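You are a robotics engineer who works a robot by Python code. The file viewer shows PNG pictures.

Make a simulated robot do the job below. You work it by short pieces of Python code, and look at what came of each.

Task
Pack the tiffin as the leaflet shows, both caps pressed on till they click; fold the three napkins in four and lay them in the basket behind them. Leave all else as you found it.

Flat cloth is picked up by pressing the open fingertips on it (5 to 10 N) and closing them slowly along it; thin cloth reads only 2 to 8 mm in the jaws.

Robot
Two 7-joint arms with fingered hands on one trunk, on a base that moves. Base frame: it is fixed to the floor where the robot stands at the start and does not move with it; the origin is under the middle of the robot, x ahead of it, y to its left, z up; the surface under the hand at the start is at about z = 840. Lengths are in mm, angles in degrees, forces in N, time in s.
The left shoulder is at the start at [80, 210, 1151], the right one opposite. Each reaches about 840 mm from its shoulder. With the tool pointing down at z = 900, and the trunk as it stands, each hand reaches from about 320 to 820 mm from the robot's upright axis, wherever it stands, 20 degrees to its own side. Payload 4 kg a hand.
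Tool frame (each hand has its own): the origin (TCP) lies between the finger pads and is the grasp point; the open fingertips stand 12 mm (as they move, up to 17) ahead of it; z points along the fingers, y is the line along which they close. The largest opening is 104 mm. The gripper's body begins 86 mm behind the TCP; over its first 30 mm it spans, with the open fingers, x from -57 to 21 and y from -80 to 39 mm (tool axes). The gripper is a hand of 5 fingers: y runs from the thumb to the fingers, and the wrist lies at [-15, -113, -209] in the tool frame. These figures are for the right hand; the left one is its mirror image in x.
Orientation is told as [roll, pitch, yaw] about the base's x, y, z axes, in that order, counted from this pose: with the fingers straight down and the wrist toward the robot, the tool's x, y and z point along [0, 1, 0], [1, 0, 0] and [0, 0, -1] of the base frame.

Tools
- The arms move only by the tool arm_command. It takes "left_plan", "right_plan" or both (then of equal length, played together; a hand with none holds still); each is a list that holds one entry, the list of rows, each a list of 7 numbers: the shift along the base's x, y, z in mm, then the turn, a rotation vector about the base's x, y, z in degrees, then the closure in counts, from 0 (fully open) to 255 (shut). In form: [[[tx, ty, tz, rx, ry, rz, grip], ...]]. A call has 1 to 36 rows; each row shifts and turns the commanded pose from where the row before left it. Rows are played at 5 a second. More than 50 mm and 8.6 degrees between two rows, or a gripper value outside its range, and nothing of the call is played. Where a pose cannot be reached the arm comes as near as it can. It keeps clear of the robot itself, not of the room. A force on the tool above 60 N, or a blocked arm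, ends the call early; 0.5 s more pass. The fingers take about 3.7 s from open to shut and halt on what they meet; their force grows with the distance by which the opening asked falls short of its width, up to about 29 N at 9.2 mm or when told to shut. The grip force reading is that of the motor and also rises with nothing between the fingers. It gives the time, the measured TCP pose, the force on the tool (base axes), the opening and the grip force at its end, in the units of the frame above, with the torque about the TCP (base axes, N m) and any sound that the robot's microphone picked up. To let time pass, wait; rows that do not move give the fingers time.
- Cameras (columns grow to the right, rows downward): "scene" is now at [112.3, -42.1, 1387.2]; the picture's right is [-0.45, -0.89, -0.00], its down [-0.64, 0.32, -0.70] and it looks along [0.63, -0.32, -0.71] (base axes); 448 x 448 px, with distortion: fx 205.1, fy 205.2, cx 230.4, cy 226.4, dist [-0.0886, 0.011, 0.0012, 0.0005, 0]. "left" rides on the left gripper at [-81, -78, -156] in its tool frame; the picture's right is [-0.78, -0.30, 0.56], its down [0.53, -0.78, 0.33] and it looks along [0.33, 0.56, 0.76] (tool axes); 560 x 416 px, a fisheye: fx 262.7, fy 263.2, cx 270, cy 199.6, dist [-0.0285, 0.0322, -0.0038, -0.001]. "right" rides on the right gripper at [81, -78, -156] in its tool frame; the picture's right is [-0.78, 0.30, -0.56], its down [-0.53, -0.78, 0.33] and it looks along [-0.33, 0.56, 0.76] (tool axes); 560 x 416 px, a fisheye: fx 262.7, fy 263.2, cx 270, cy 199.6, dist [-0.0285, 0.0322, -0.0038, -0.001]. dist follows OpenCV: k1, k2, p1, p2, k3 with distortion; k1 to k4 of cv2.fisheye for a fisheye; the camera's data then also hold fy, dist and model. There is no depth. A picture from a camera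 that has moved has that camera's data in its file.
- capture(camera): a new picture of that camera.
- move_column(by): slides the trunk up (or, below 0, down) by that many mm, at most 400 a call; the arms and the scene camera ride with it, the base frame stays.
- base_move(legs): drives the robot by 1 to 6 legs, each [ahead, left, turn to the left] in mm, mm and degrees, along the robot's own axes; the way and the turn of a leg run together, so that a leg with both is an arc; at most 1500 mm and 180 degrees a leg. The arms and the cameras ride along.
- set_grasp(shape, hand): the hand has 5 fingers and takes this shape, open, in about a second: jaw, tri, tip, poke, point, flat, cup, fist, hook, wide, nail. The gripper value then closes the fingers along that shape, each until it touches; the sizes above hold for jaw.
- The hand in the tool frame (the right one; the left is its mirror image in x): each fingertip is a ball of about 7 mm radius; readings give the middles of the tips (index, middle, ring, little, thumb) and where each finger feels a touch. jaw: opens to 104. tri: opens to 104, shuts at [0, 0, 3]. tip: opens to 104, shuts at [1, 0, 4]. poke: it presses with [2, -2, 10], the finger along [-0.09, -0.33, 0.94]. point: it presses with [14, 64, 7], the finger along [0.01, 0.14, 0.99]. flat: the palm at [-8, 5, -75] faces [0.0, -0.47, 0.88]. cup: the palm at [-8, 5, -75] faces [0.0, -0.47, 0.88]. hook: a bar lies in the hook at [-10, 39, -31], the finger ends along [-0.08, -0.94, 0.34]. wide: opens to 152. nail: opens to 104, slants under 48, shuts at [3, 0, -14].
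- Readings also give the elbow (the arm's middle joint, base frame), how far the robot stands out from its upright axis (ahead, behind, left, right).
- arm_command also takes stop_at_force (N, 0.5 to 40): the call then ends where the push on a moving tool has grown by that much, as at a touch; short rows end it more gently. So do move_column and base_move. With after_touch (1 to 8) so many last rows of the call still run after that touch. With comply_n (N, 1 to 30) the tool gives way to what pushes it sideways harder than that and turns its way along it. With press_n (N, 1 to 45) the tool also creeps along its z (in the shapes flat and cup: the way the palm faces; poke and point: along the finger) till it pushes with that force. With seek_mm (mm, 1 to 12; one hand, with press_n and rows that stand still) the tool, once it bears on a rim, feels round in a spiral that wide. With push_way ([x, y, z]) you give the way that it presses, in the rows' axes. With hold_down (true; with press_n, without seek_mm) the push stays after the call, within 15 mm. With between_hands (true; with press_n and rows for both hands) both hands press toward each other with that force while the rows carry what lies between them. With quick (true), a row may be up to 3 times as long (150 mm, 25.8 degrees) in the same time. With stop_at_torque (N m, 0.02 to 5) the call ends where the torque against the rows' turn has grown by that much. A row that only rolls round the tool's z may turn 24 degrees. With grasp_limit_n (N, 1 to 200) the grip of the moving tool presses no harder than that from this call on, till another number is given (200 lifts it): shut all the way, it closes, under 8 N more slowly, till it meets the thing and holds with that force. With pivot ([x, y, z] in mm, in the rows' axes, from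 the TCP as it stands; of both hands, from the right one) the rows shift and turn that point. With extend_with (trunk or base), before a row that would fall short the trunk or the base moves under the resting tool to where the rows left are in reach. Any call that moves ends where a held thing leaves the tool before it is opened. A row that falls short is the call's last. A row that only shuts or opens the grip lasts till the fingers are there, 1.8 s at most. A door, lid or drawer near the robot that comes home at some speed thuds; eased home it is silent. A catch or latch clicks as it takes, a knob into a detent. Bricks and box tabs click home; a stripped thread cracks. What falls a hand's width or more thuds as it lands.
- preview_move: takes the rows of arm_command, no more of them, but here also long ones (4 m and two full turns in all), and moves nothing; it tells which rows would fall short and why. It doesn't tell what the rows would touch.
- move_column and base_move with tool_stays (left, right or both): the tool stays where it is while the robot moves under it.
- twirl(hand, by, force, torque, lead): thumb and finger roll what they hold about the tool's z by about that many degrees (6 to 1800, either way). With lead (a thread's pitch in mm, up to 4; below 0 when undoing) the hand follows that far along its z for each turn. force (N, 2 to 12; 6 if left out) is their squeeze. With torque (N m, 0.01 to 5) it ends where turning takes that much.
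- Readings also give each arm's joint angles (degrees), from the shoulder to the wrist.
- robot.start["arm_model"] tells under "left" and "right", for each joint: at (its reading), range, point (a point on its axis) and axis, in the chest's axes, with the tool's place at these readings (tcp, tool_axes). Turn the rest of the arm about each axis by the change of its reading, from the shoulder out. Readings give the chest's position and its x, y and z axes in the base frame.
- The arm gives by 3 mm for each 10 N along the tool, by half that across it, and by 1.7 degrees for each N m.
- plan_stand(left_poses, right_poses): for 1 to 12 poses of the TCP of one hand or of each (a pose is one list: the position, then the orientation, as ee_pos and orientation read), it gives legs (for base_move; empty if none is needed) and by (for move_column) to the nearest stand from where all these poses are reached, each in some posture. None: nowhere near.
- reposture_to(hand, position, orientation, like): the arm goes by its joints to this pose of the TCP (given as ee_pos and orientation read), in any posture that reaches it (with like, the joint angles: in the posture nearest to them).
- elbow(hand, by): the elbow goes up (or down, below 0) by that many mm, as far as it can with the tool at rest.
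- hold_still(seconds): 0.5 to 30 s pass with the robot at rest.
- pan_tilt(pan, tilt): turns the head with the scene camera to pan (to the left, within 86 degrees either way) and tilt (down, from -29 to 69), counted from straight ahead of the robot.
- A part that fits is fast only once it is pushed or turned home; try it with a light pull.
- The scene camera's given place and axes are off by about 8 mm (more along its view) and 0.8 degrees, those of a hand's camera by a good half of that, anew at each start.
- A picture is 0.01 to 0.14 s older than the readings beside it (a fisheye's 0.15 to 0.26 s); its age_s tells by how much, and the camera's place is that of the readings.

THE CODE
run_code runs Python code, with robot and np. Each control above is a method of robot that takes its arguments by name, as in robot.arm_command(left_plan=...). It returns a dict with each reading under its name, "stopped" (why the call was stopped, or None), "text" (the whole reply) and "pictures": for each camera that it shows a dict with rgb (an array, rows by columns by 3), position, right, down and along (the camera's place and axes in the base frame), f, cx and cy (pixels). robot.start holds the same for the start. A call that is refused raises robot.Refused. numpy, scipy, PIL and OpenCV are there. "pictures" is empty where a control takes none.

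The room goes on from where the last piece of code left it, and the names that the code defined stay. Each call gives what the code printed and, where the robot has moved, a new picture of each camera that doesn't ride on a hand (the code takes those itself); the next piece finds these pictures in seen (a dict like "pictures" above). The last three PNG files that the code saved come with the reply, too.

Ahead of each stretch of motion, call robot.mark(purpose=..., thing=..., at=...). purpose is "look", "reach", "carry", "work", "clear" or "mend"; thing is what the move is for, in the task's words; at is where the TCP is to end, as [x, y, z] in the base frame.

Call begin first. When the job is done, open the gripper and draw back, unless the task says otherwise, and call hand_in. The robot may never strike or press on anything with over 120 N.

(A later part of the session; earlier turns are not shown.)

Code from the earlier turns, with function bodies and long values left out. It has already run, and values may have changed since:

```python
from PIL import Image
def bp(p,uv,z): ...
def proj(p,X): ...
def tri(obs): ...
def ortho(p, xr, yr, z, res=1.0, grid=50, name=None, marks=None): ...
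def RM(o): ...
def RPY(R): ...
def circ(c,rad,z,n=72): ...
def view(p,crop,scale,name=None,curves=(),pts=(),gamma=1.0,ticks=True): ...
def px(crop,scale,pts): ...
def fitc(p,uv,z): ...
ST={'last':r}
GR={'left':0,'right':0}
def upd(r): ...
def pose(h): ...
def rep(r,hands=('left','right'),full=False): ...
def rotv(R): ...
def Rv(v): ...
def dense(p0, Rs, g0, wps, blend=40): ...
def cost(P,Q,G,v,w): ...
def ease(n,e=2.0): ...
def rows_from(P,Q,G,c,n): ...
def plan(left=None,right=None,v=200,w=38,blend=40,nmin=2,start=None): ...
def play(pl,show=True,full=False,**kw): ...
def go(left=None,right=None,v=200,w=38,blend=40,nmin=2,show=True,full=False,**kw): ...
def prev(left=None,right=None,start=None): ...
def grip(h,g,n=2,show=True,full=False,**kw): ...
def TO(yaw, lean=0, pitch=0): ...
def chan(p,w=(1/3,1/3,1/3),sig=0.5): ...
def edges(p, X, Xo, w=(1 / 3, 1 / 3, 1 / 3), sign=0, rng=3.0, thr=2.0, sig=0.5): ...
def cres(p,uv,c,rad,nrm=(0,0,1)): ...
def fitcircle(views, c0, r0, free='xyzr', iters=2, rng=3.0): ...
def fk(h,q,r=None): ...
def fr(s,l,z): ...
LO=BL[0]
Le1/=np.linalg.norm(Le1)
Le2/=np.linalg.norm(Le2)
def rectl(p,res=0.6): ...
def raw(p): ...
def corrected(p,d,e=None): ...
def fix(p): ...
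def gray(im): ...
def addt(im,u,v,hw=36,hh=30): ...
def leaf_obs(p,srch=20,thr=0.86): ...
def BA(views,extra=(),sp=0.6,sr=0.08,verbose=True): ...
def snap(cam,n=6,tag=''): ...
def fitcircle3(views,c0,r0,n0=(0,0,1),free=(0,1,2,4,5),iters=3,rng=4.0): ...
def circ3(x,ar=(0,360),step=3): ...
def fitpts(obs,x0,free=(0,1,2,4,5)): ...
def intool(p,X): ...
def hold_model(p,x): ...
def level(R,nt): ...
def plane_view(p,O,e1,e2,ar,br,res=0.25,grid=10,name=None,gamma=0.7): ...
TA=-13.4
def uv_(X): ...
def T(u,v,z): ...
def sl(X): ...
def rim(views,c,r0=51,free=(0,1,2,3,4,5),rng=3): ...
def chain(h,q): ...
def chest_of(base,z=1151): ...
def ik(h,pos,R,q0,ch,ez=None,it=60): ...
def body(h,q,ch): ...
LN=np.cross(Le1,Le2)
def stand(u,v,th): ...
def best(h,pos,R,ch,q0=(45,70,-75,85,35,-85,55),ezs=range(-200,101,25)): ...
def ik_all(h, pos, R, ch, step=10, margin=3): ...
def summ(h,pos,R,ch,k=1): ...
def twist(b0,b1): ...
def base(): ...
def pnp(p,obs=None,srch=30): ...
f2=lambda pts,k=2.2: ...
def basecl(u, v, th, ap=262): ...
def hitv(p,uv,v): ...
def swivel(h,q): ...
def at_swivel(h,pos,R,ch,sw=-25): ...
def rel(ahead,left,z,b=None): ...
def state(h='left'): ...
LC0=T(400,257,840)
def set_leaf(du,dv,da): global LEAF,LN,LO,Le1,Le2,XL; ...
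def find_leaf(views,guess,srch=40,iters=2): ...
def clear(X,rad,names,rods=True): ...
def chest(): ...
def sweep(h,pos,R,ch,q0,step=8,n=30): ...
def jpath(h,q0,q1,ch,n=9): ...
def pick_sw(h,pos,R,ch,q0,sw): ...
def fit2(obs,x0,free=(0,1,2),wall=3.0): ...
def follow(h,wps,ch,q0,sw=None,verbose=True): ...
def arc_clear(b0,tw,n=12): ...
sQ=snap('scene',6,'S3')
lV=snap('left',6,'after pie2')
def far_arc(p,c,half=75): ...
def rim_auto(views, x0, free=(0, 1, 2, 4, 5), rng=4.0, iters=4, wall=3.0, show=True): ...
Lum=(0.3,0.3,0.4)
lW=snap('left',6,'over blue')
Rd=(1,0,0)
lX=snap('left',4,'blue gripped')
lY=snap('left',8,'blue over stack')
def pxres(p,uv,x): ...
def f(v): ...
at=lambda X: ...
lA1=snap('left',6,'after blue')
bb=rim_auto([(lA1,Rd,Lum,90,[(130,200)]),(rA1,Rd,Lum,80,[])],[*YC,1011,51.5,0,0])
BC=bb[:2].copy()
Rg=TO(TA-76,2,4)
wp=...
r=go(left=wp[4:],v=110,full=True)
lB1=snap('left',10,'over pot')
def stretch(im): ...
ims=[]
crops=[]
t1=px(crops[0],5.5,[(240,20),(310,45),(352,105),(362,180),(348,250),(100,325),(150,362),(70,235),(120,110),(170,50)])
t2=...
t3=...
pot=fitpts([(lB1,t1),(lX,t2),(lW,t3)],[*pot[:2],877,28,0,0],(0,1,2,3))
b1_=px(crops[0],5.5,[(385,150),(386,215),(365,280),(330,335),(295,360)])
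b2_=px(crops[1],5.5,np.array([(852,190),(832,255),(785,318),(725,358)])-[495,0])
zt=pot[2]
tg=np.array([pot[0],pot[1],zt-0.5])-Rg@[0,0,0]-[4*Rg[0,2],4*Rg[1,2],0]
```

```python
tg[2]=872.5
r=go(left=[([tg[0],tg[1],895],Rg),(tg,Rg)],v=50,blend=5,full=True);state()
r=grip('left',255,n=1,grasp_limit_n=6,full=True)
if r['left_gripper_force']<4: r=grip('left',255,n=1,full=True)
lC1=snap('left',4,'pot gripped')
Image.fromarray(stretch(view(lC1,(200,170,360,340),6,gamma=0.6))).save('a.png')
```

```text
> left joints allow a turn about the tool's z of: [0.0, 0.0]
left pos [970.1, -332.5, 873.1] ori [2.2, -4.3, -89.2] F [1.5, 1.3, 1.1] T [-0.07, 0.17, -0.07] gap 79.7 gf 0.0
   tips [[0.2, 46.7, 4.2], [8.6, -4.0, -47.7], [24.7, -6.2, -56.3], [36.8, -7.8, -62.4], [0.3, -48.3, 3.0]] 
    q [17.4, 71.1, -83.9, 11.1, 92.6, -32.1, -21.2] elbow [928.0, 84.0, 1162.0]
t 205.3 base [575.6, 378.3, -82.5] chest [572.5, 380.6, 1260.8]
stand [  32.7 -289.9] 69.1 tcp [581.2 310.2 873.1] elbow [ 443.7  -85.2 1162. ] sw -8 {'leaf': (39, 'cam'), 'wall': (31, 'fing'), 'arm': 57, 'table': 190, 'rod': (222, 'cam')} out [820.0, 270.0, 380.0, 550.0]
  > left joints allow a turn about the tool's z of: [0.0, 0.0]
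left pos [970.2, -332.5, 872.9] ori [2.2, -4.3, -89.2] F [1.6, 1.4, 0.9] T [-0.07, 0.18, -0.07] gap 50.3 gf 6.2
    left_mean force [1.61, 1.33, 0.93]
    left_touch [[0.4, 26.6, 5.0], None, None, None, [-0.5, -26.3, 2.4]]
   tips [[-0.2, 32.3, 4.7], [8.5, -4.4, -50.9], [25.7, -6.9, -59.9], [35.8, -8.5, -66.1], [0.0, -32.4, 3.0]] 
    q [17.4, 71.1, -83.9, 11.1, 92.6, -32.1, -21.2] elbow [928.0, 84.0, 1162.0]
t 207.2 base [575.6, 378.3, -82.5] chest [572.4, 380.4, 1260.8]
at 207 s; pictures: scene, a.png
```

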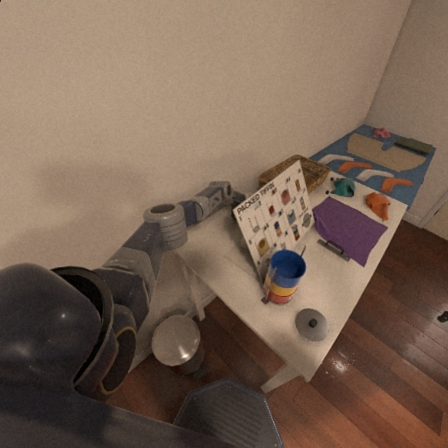

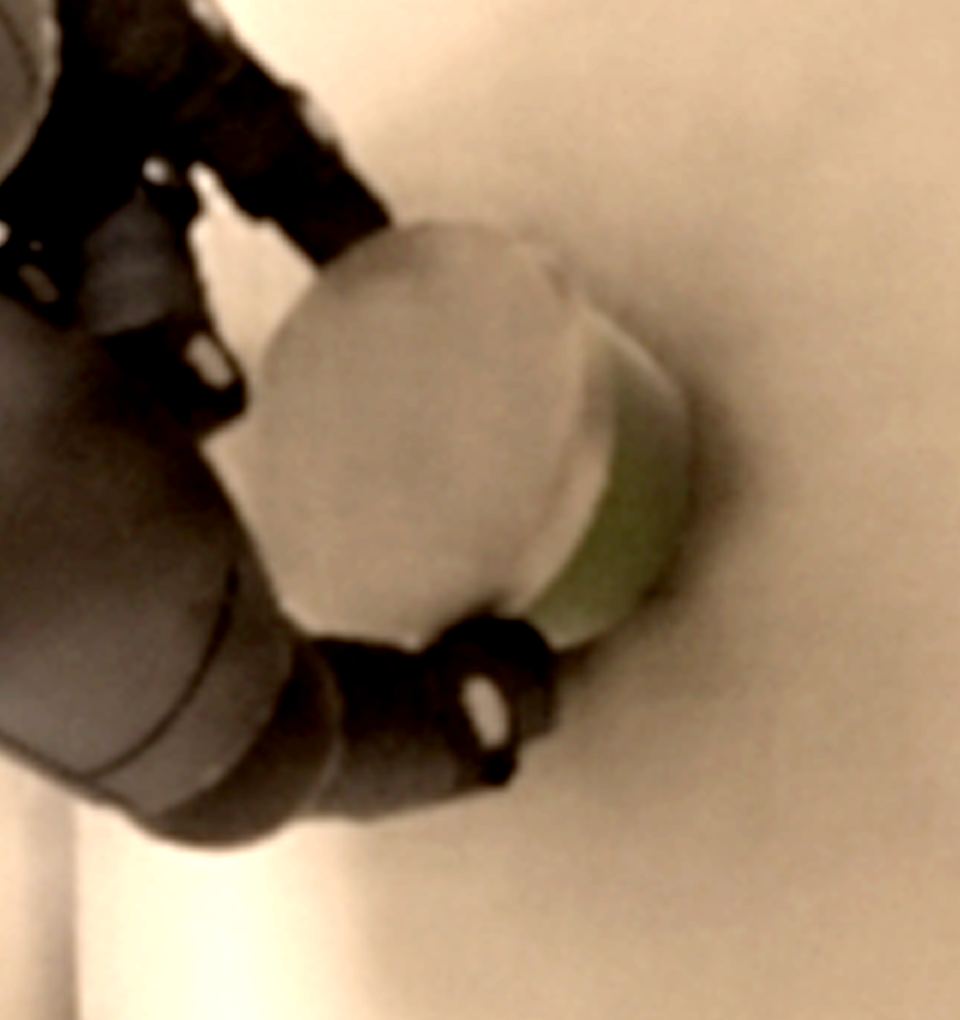

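```python
robot.mark(purpose="carry",thing="green pot",at=[*BC,1000])
r=go(left=[(T(582,302,895),Rg),(T(584,245,903),)],v=80,blend=12,full=True);state()
lD1=snap('left',3,'pot lifted')
view(lD1,(200,170,360,340),5,'a.png',gamma=0.6);
```

```text
> left joints allow a turn about the tool's z of: [0.0, 0.0]
left pos [987.7, -269.3, 903.2] ori [2.0, -3.9, -89.5] F [1.1, 0.9, -0.2] T [-0.06, 0.12, -0.04] gap 49.8 gf 5.8
    left_touch [[-0.6, 27.2, 4.2], None, None, None, [-0.7, -27.2, 3.3]]
   tips [[-0.2, 32.3, 4.7], [8.8, -2.6, -59.0], [25.3, -4.1, -66.5], [37.4, -4.9, -71.1], [0.0, -32.4, 3.0]] 
    q [39.9, 75.1, -97.8, 46.5, 79.6, -33.3, 3.7] elbow [1018.0, 150.0, 1186.0]
t 209.3 base [575.6, 378.3, -82.5] chest [572.7, 380.7, 1260.5]
stand [  32.7 -289.9] 69.1 tcp [583.7 244.6 903.2] elbow [ 516.  -170.3 1186. ] sw 1 {'leaf': (37, 'cam'), 'wall': (29, 'fing'), 'arm': 96, 'table': 221, 'rod': (226, 'cam')} out [750.0, 270.0, 470.0, 550.0]
at 209 s; pictures: scene, a.png
```

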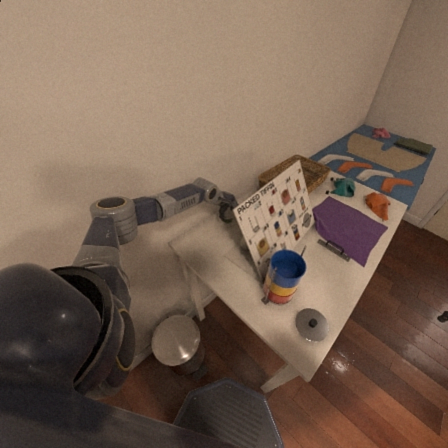

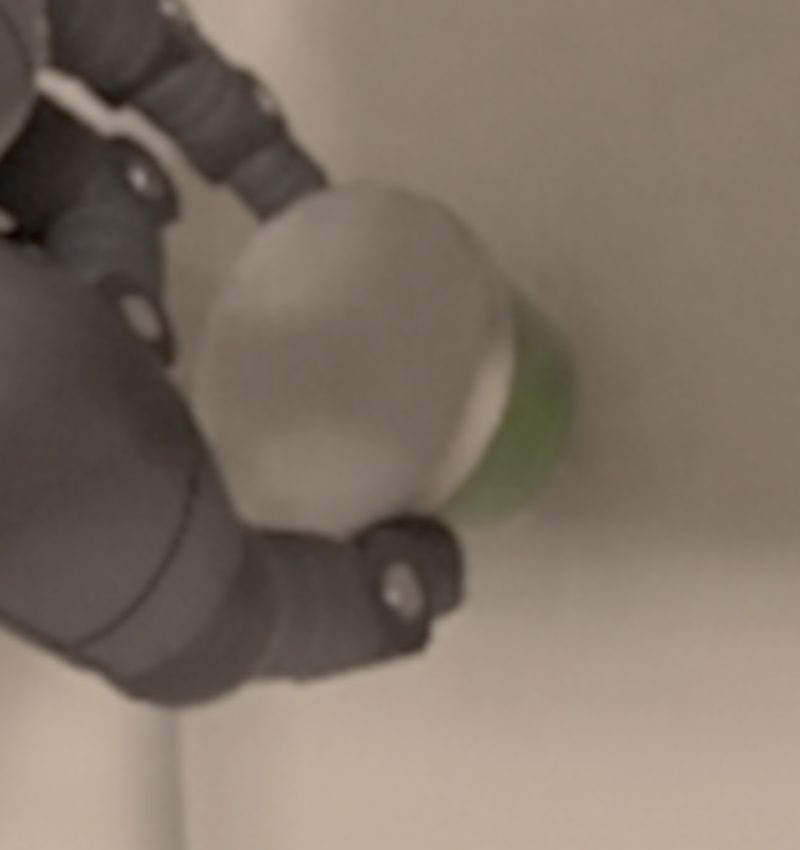

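```python
Rg2=TO(TA-28,2,4)
wp=[(T(580,85,960),TO(TA-72,2,4)),(T(440,20,1085),TO(TA-50,2,4)),(T(290,45,1105),TO(TA-34,2,4)),([*BC,1100],Rg2),([*BC,1035],Rg2)]
prev(left=wp)
r=go(left=wp,v=170,blend=25,full=True);state()
lE1=snap('left',4,'pot over blue')
bb=rim_auto([(lE1,Rd,Lum,90,[(20,215)])],[*BC,1011,51.5,0,0],(0,1),rng=3)
view(lE1,(190,130,420,360),5,'a.png',gamma=0.6,curves=[circ3(bb),circ(BC,48,1011)]);
```

```text
every row is in reach
left fingertips at the last pose, as now bent (base frame): [[685.0, -119.0, 1033.0], [660.0, -87.0, 1093.0], [669.0, -74.0, 1101.0], [676.0, -65.0, 1106.0], [636.0, -76.0, 1029.0]]
  > left joints allow a turn about the tool's z of: [260.0, -80.0]
left pos [661.1, -97.4, 1034.8] ori [2.1, -4.1, -41.6] F [1.7, 1.0, -0.2] T [-0.07, 0.22, -0.06] gap 49.8 gf 5.9
    left_touch [[0.0, 27.4, 3.6], None, None, None, [-0.1, -26.3, 2.7]]
   tips [[-0.2, 32.3, 4.7], [8.8, -2.6, -59.0], [25.3, -4.1, -66.5], [37.4, -4.9, -71.1], [0.0, -32.4, 3.0]] 
    q [1.5, 100.2, -105.7, 88.4, 68.8, -100.9, 125.6] elbow [856.0, 44.0, 1319.0]
t 214.9 base [575.6, 378.3, -82.5] chest [571.3, 380.8, 1260.9]
stand [  32.7 -289.9] 69.1 tcp [ 226.1  153.1 1034.8] elbow [ 382.9  -29.7 1319. ] sw 18 {'leaf': (63, 'fing'), 'wall': (236, 'elbow'), 'arm': 178, 'table': 352, 'rod': (48, 'fing')} out [540.0, 270.0, 290.0, 550.0]
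rim [657.95, -96.37, 1011.0, 51.5] sl [-1.  -3.4] tilt [0.0, 0.0] n [15, 13] mad 0.37
at 215 s; pictures: scene, a.png
```

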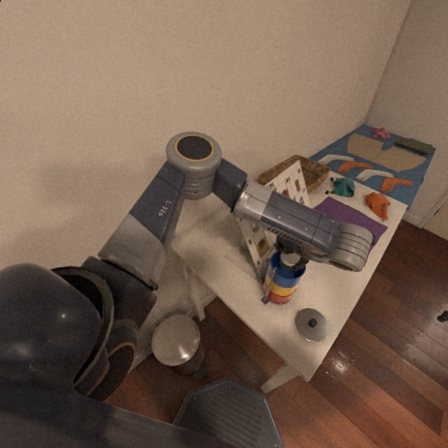

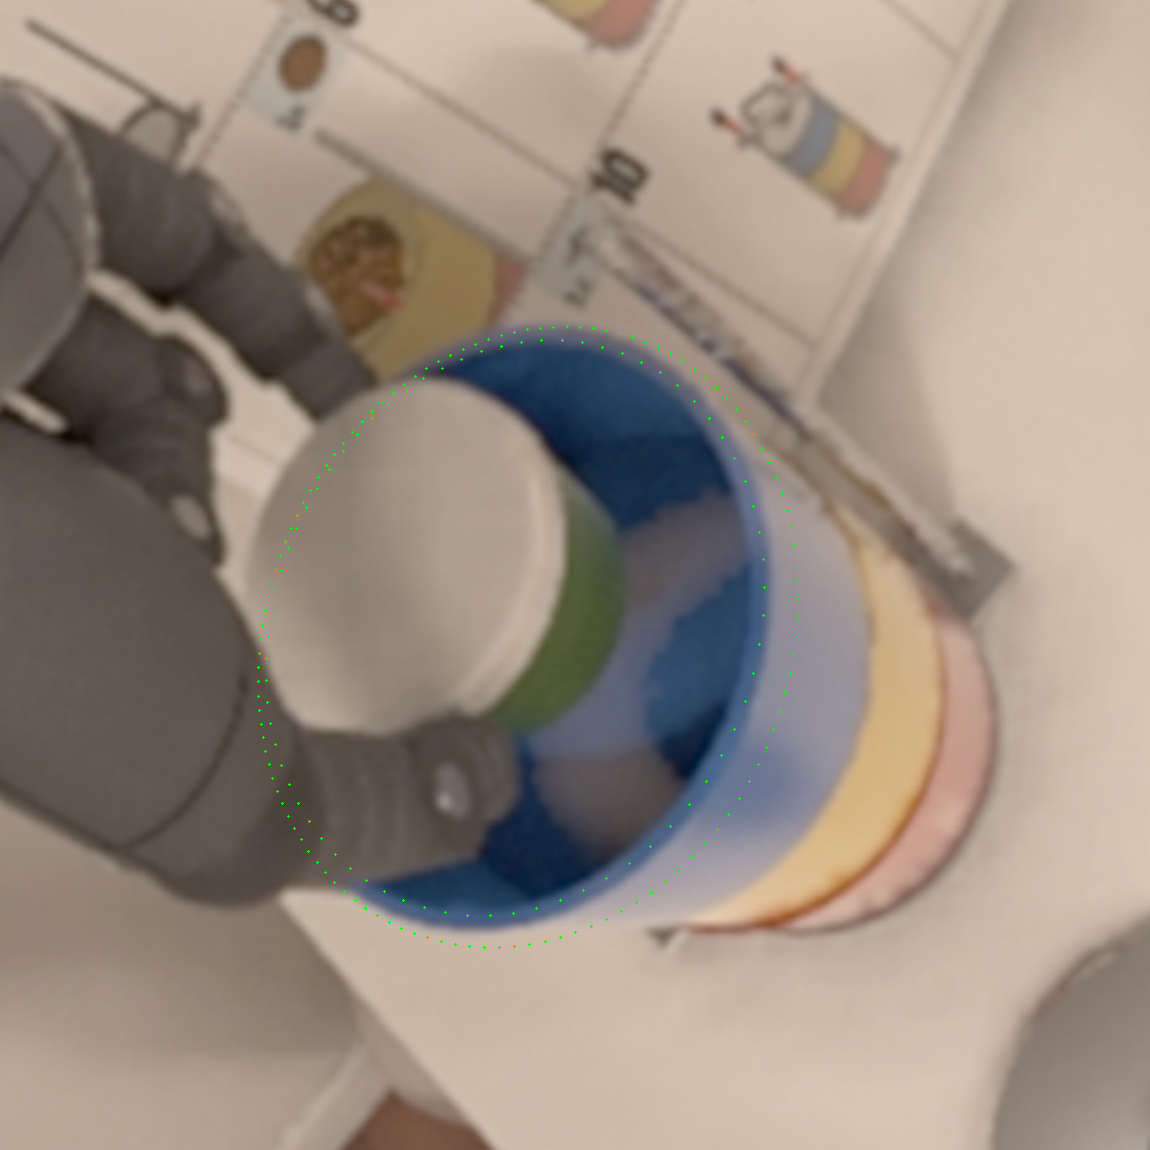

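```python
c2=BC+1.5*Rg2[:2,0]+2.0*Rg2[:2,1]
r=go(left=[([*c2,1001],Rg2)],v=45,full=True)
robot.mark(purpose="clear",thing="green pot",at=[*BC,1090])
r=grip('left',120,n=1,full=True)
lF1=snap('left',3,'pot released')
view(lF1,(190,130,420,360),4,'a.png',gamma=0.6);
```

```text
> left joints allow a turn about the tool's z of: [90.0, -70.0]
left pos [662.2, -97.8, 1001.3] ori [1.7, -4.0, -41.6] F [2.0, 0.7, 0.0] T [0.02, 0.24, 0.01] gap 49.8 gf 5.6
    left_touch [[0.0, 26.7, 3.6], None, None, None, [0.4, -26.9, 2.4]]
   tips [[-0.2, 32.3, 4.7], [8.8, -2.6, -59.0], [25.3, -4.1, -66.5], [37.4, -4.9, -71.1], [0.0, -32.4, 3.0]] 
    q [1.3, 95.9, -108.2, 87.9, 65.1, -98.6, 127.8] elbow [856.0, 41.0, 1298.0]
t 216.4 base [575.6, 378.3, -82.5] chest [571.4, 380.8, 1260.9]
  > left joints allow a turn about the tool's z of: [90.0, -70.0]
left pos [662.2, -97.7, 1001.6] ori [1.8, -4.0, -41.5] F [2.0, 0.7, 0.6] T [0.02, 0.25, 0.0] gap 54.7 gf 0.1
    left_mean force [1.97, 0.69, 0.32]
   tips [[-0.5, 35.2, 4.3], [8.9, -3.1, -53.2], [25.2, -6.8, -61.2], [37.1, -7.2, -67.3], [-0.1, -34.7, 3.0]] 
    q [1.3, 95.9, -108.2, 87.9, 65.1, -98.6, 127.8] elbow [856.0, 41.0, 1298.0]
t 217.5 base [575.6, 378.3, -82.5] chest [571.3, 380.9, 1260.9]
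at 218 s; pictures: scene, a.png
```

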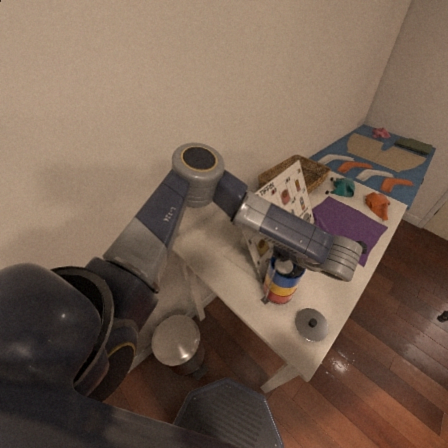

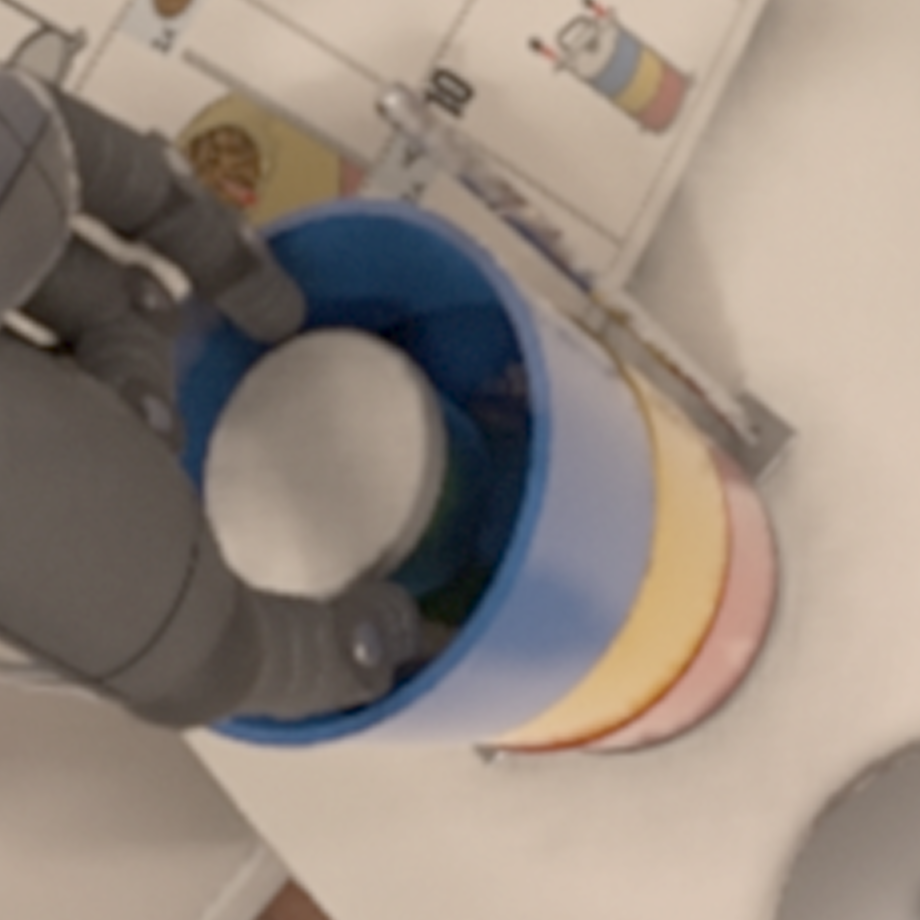

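```python
x1=find_leaf([lA1,lY,lE1,lV],LEAF,srch=20)
def top(a,b=300): return LO+a*Le1+b*Le2
print(uv_(top(0)),uv_(top(416)),np.degrees(np.arccos(Le2[2])))
# rigid motion that takes the leaflet home
def home(X,R):
    Rz=Rv([0,0,-LEAF[2]]);d=T(LEAF[0],LEAF[1],0)-T(0,0,0)
    return LC0+Rz@(np.array(X)-LC0-d),Rz@R
yawL=np.degrees(np.arctan2(Le1[1],Le1[0]))+90;print('yaw',yawL,TA-yawL)
RL=TO(yawL,0,-20)
G=top(75,288)-1.5*LN
Gh,RLh=home(G,RL);print(uv_(G),uv_(Gh))
for zt in (1340,1410):
    ch=(chest()[0]+[0,0,zt-1261],chest()[1]);print(zt)
    follow('left',[([*BC,1150],Rg2),(G-55*RL[:,2],RL),(G,RL),(Gh,RLh),(Gh-55*RLh[:,2],RLh)],ch,ST['last']['left_joint angles'],15)
view(lY,(0,0,400,260),3,'a.png',gamma=0.7,curves=[np.linspace(top(0),top(416),60),np.linspace(top(0,0),top(0),40)]);
view(sQ,(220,150,330,290),7,'b.png',gamma=0.7,curves=[np.linspace(top(0),top(416),60),np.linspace(top(0,0),top(0),40)]);
```

```text
leaflet du,dv,turn [-15.3  74.9   3.6] n [9, 16, 14, 1] mad 0.18
[ 417.8  118.6 1115.6] [ 467.1  531.6 1108.1] 29.710148593851073
yaw -6.586016337623462 -6.813983662376538
[ 422.   193.4 1103.1] [ 446.   121.1 1103.1]
1340
  [ 225.1  152.8 1150. ] sw 12 range 7 45 [   3.  100.  -98.   88.   67. -107.  121.] {'leaf': (124, 'fing'), 'wall': (233, 'elbow'), 'arm': 239, 'table': 466, 'rod': (105, 'thumb')}
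  [ 440.7  191.2 1154.8] sw 13 range -26 60 [ 26. 102. -99.  60.  88. -94. 108.] {'leaf': (63, 'fing'), 'wall': (139, 'elbow'), 'arm': 231, 'table': 497, 'rod': (193, 'thumb')}
  [ 422.   193.4 1103.1] sw 13 range -41 59 [  25.   97. -101.   62.   85.  -90.  112.] {'leaf': (40, 'fing'), 'wall': (142, 'elbow'), 'arm': 183, 'table': 454, 'rod': (148, 'thumb')}
  [ 446.   121.1 1103.1] sw 14 range -30 51 [  40.   99. -101.   81.   85.  -87.  113.] {'leaf': (22, 'thumb'), 'wall': (100, 'elbow'), 'arm': 178, 'table': 454, 'rod': (161, 'thumb')}
  [ 464.8  120.1 1154.8] sw 14 range -19 41 [ 42. 104. -97.  78.  89. -92. 108.] {'leaf': (51, 'thumb'), 'wall': (100, 'elbow'), 'arm': 230, 'table': 505, 'rod': (204, 'thumb')}
1410
  [ 225.1  152.8 1150. ] sw 17 range -4 59 [   0.   96. -108.   87.   65.  -99.  127.] {'leaf': (124, 'fing'), 'wall': (239, 'elbow'), 'arm': 285, 'table': 466, 'rod': (105, 'thumb')}
  [ 440.7  191.2 1154.8] sw 15 range -50 57 [  26.   95. -104.   60.   86.  -86.  111.] {'leaf': (63, 'fing'), 'wall': (137, 'elbow'), 'arm': 231, 'table': 505, 'rod': (193, 'thumb')}
  [ 422.   193.4 1103.1] sw 15 range -60 56 [  23.   90. -107.   60.   83.  -82.  114.] {'leaf': (40, 'fing'), 'wall': (145, 'elbow'), 'arm': 183, 'table': 454, 'rod': (148, 'thumb')}
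  [ 446.   121.1 1103.1] sw 16 range -53 58 [  38.   93. -108.   79.   80.  -79.  116.] {'leaf': (22, 'thumb'), 'wall': (102, 'elbow'), 'arm': 178, 'table': 454, 'rod': (161, 'thumb')}
  [ 464.8  120.1 1154.8] sw 16 range -33 60 [  41.   98. -104.   79.   85.  -83.  111.] {'leaf': (51, 'thumb'), 'wall': (98, 'elbow'), 'arm': 230, 'table': 505, 'rod': (204, 'thumb')}
at 218 s; pictures: a.png, b.png
```

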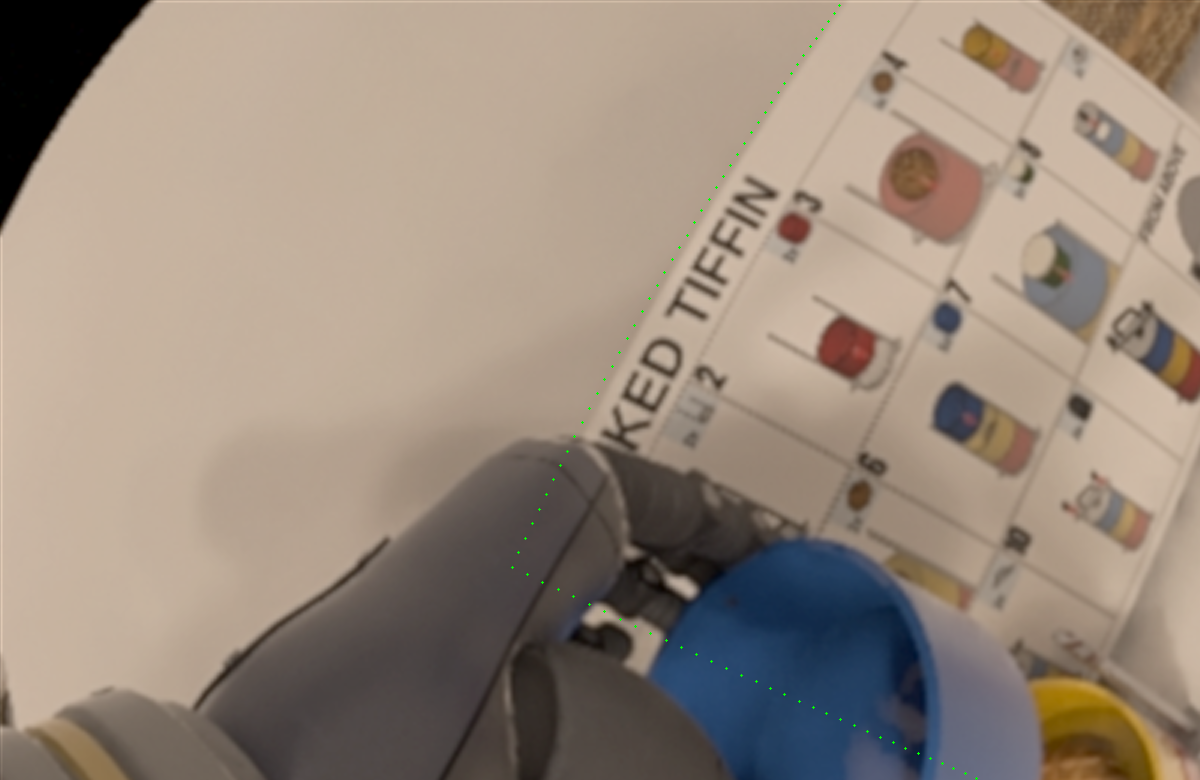

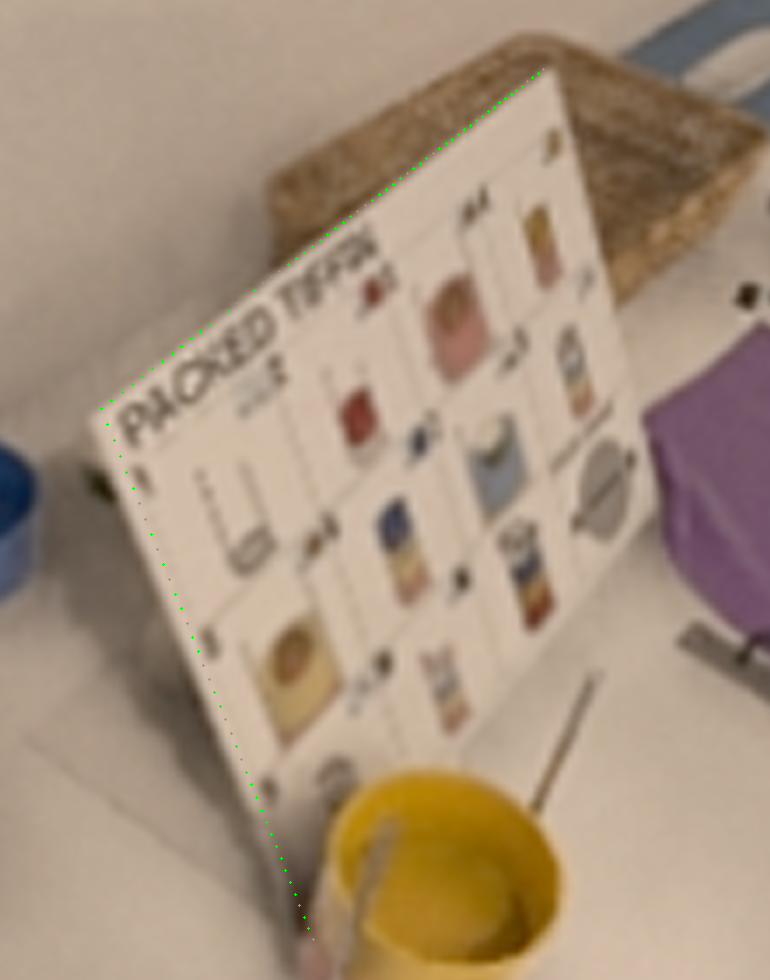

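```python
import inspect
print(G,Gh,RPY(RL),RPY(RLh))
print(pose('left'),pose('right'),base())
```

```text
[ 842.3 -182.  1103.1] [ 882.4 -117.3 1103.1] [ 0.  20.  -6.6] [  0.   20.  -10.2]
(array([ 662.2,  -97.7, 1001.6]), array([[ 0.7,  0.7,  0.1],
       [ 0.8, -0.7, -0. ],
       [ 0. ,  0.1, -1. ]])) (array([ 286.2,  -56.4, 1097.6]), array([[ 0.3,  0.9,  0.2],
       [ 1. , -0.3, -0.1],
       [ 0. ,  0.2, -1. ]])) [575.6 378.3 -82.5]
at 218 s; pictures: none, as the robot has not moved
```

```python
ps=snap('scene');pl_=snap('left');pr_=snap('right')
view(ps,(0,0,448,448),2,'a.png');view(pl_,(0,0,560,416),1.6,'b.png');view(pr_,(0,0,560,416),1.6,'c.png')
print(GR, ST['last'].keys())
```

```text
{'left': 120, 'right': 112.0} dict_keys(['stopped', 'text', 'time_s', 'left_ee_pos', 'left_orientation', 'left_contact_force', 'left_mean force', 'left_torque', 'left_finger_gap', 'left_gripper_force', 'left_shape', 'left_fingertips', 'left_joint angles', 'left_elbow', 'right_ee_pos', 'right_orientation', 'right_contact_force', 'right_mean force', 'right_torque', 'right_finger_gap', 'right_gripper_force', 'right_shape', 'right_fingertips', 'right_joint angles', 'right_elbow', "left joints allow a turn about the tool's z of", 'trunk travel left (down, up)', 'robot x, y, heading', 'stands out', 'chest position', 'chest axes', 'head pan, tilt', 'pictures'])
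at 218 s; pictures: a.png, b.png, c.png
```

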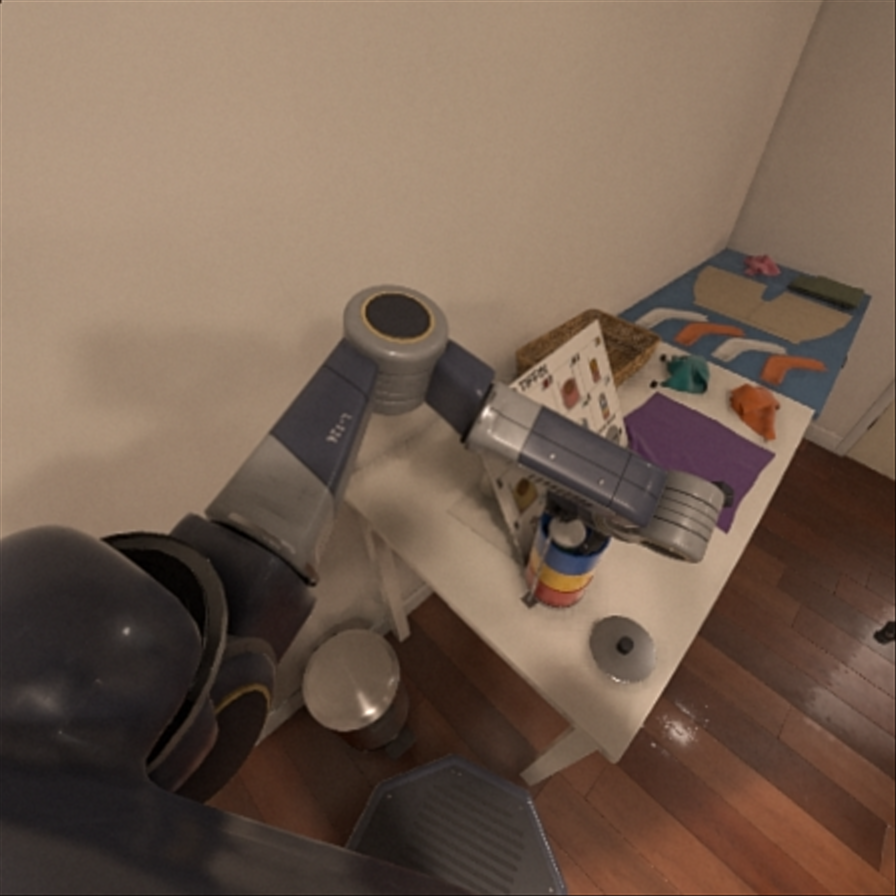

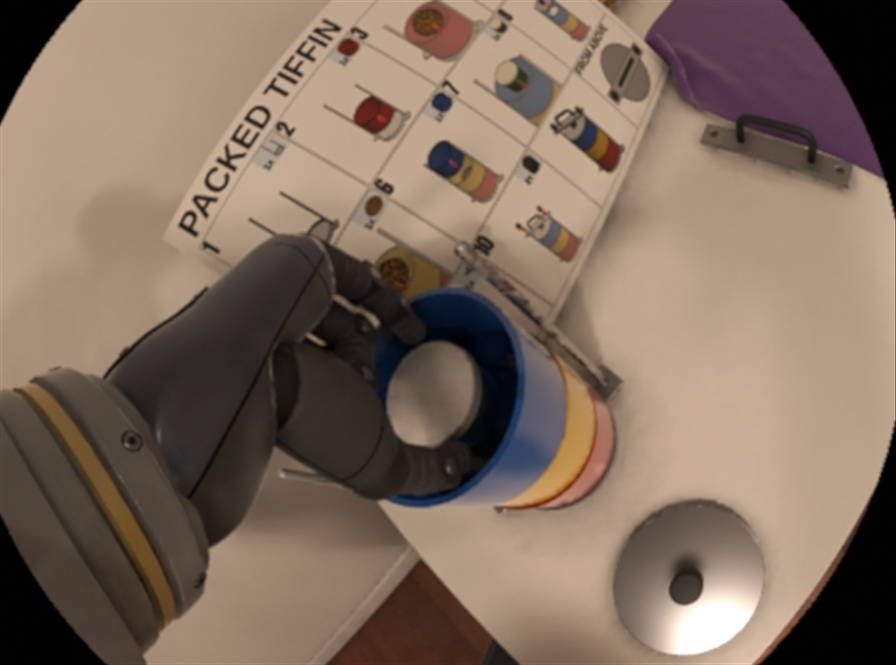

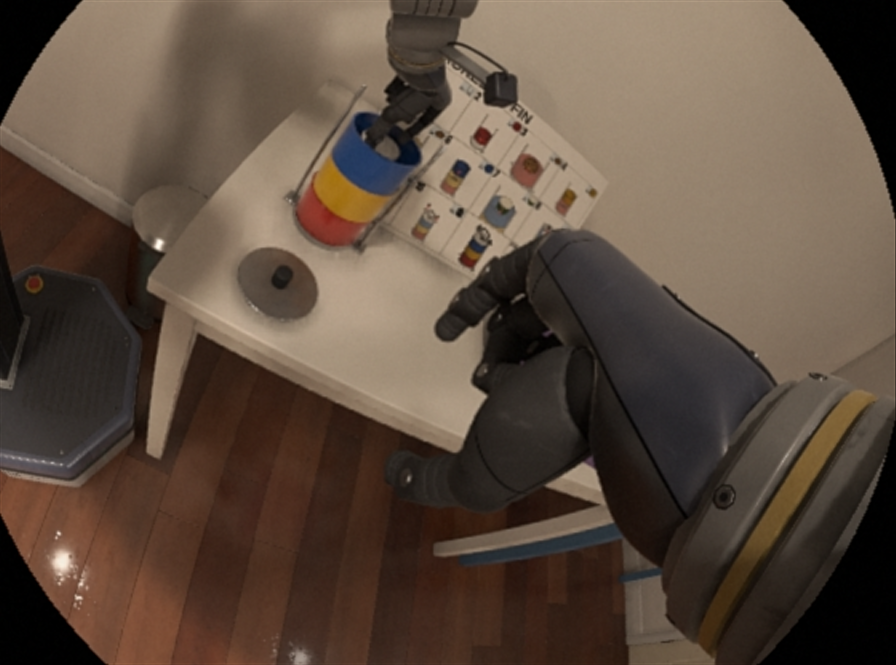

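```python
print(ST['last']['trunk travel left (down, up)'])
robot.mark(purpose='clear',thing='green pot in the blue tin',at=[662,-98,1142])
r=upd(robot.move_column(by=140)); rep(r,full=True)
ps=snap('scene');pl_=snap('left');pr_=snap('right')
view(ps,(0,0,448,448),2,'a.png');view(pl_,(0,0,560,416),1.6,'b.png');view(pr_,(0,0,560,416),1.6,'c.png')
print(find_leaf([pl_],LEAF.copy()))
```

```text
[-636.0, 204.0]
left pos [662.8, -97.7, 1140.4] ori [1.8, -3.9, -41.5] F [0.6, 0.5, 1.6] T [0.1, 0.19, -0.04] gap 54.9 gf 0.1
   tips [[-0.5, 35.2, 4.3], [10.0, -3.7, -47.3], [24.6, -7.1, -56.1], [37.2, -8.8, -62.2], [-0.1, -34.7, 3.0]] 
    q [1.2, 96.4, -108.9, 88.0, 65.7, -98.0, 128.1] elbow [855.0, 41.0, 1441.0]
right pos [286.0, -56.4, 1236.8] ori [0.5, -12.0, -17.6] F [2.2, 0.8, -0.1] T [-0.01, 0.14, 0.09] gap 59.6 gf 0.0
   tips [[0.2, 37.2, 4.4], [-9.3, -3.8, -47.0], [-25.4, -7.7, -56.3], [-35.6, -7.9, -61.6], [0.0, -36.7, 2.9]] 
    q [85.6, 66.5, -61.0, 93.1, 110.4, -94.5, -56.3] elbow [106.0, 239.0, 1272.0]
t 219.8 base [575.6, 378.3, -82.5] chest [571.1, 380.5, 1401.0]
leaflet du,dv,turn [-15.6  76.1   3.5] n [14] mad 0.11
[-15.6  76.1   3.5]
at 220 s; pictures: scene, a.png, b.png, c.png
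```

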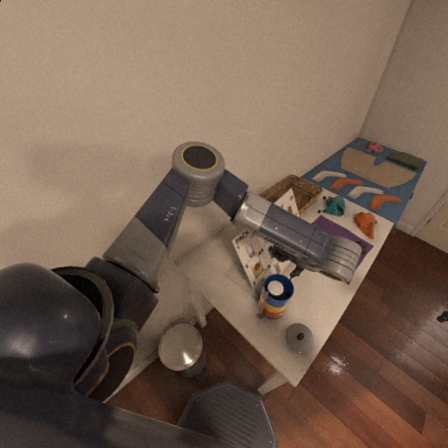

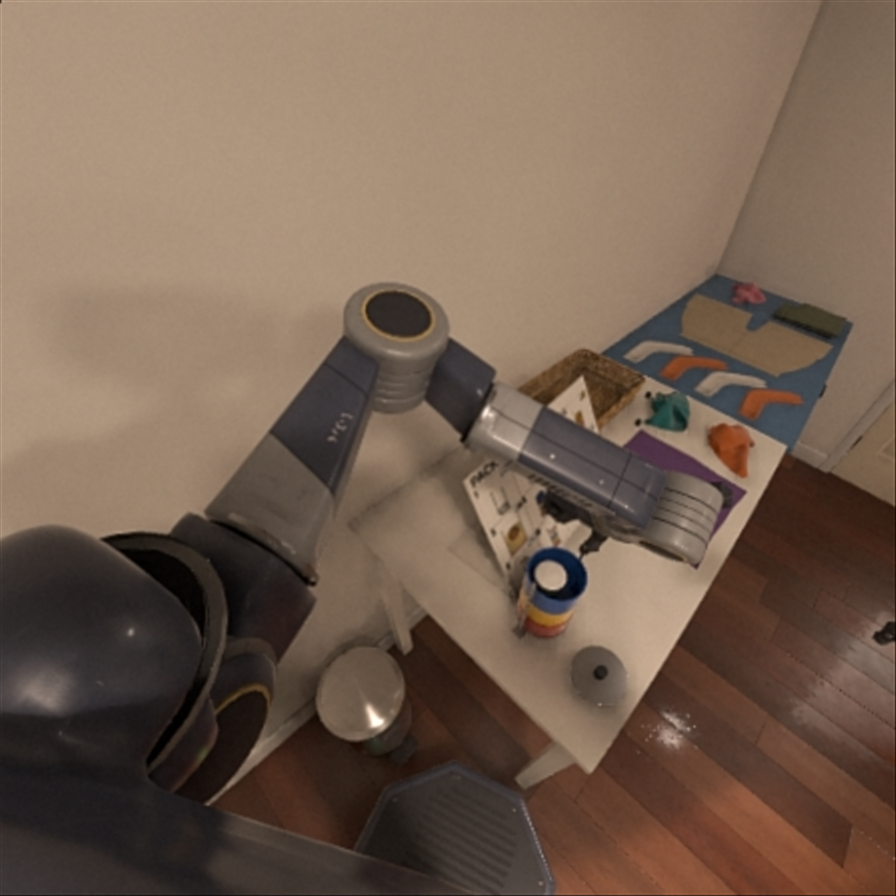

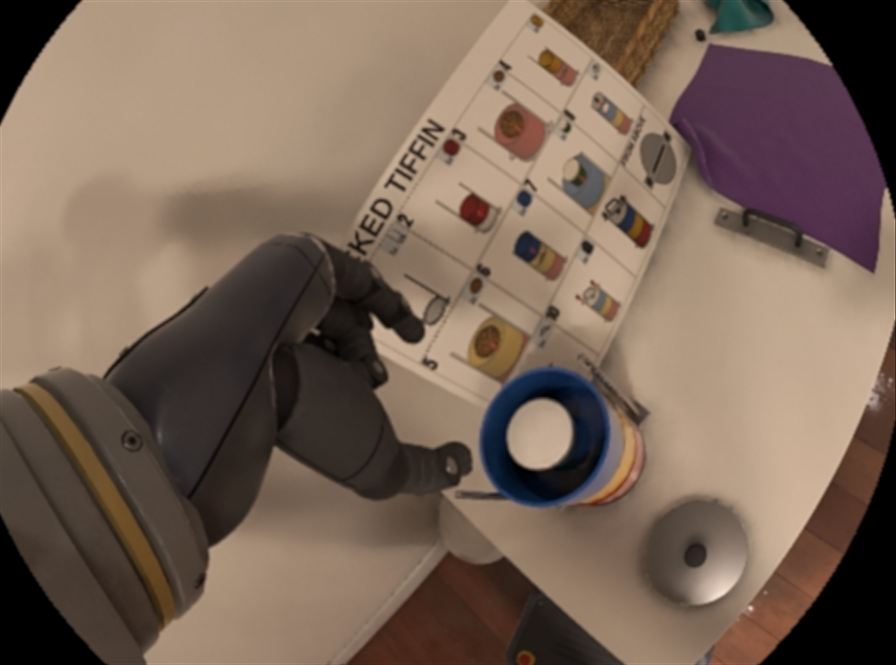

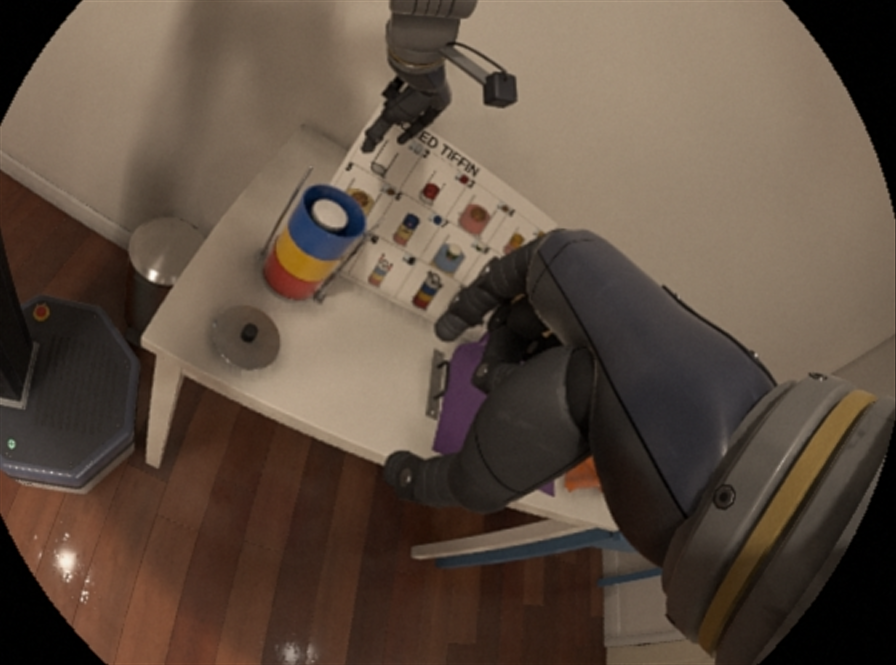

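```python
A=view(pl_,(290,220,410,330),7,None,curves=[circ(BC,51.5,1011,60)])
B=view(pr_,(160,95,250,190),8,None,curves=[circ(BC,51.5,1011,60)])
Image.fromarray(A).save('a.png');Image.fromarray(B).save('b.png')
q=ST['last']['left_joint angles']
print('sw',swivel('left',q))
print(top(0),top(40),top(60),top(420),LN, uv_(top(40)))
print('G rel leaf',(G-LO)@np.c_[Le1,Le2,LN])
P0,R0=pose('left')
follow('left',[(P0,R0),(G-70*RL[:,2]+[0,0,0],RL),(G,RL),(Gh,RLh)],chest(),q,sw=swivel('left',q))
prev(left=[(G-60*RL[:,2],RL),(G,RL),(Gh,RLh)]);
```

```text
sw 18.204246868813893
[ 855.5 -109.6 1115.6] [ 850.8 -149.3 1114.9] [ 848.5 -169.1 1114.5] [ 806.3 -526.6 1108. ] [-0.9  0.1  0.5] [ 422.7  159.6 1114.9]
G rel leaf [ 73.7 288.   -1.6]
  [ 227.8  153.  1140.4] sw 18 range -9 60 [   1.   96. -109.   87.   66.  -98.  128.] {'leaf': (116, 'fing'), 'wall': (237, 'elbow'), 'arm': 281, 'table': 457, 'rod': (96, 'thumb')}
  [ 445.8  190.5 1168.9] sw 16 range -44 58 [  27.   98. -104.   60.   88.  -88.  109.] {'leaf': (73, 'fing'), 'wall': (136, 'elbow'), 'arm': 245, 'table': 519, 'rod': (205, 'thumb')}
  [ 422.   193.4 1103.1] sw 16 range -59 57 [  24.   92. -107.   60.   84.  -83.  114.] {'leaf': (41, 'fing'), 'wall': (144, 'elbow'), 'arm': 182, 'table': 454, 'rod': (148, 'thumb')}
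  [ 446.   121.1 1103.1] sw 17 range -47 58 [  38.   94. -108.   79.   82.  -80.  116.] {'leaf': (22, 'thumb'), 'wall': (102, 'elbow'), 'arm': 178, 'table': 454, 'rod': (161, 'thumb')}
every row is in reach
left fingertips at the last pose, as now bent (base frame): [[908.0, -98.0, 1089.0], [893.0, -113.0, 1150.0], [887.0, -102.0, 1163.0], [883.0, -93.0, 1172.0], [853.0, -135.0, 1112.0]]
at 220 s; pictures: scene, a.png, b.png
```

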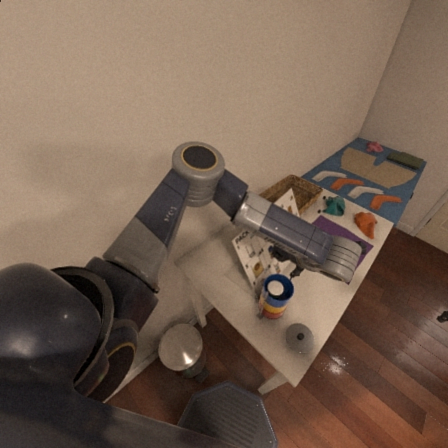

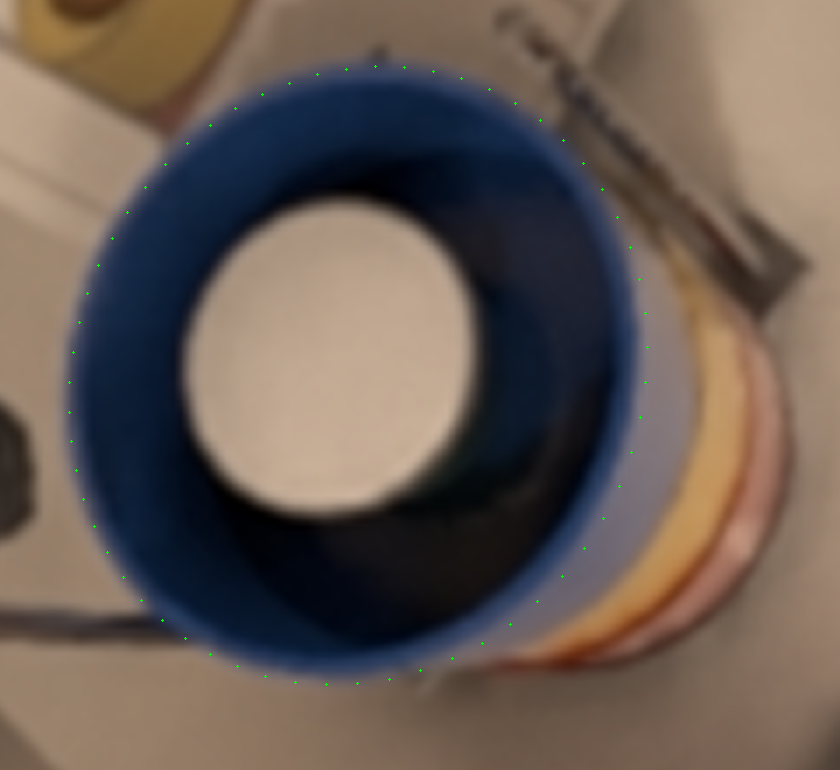

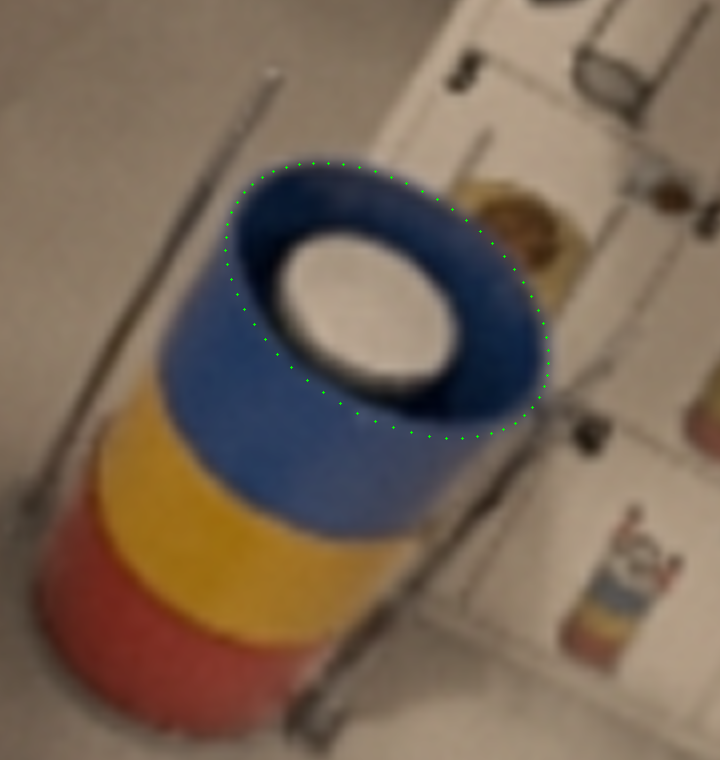

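```python
print(tri([(pl_,(290+330/7,220+357/7)),(pr_,(160+367/8,95+307/8))]))
print(tri([(pl_,(290+353/7,220+370/7)),(pr_,(160+388/8,95+293/8))]))
A=view(pl_,(180,0,460,280),3,'a.png',curves=[np.array([top(a) for a in np.arange(0,421,10)]),np.array([top(0,b) for b in np.arange(0,301,10)])],pts=[G])
```

```text
(array([670.9, -97.3, 994. ]), [array([-0.4,  0.3]), array([0.2, 0.2])])
(array([ 658.6,  -96.7, 1011.4]), [array([-0.9,  0.7]), array([0.3, 0.4])])
at 220 s; pictures: a.png
```

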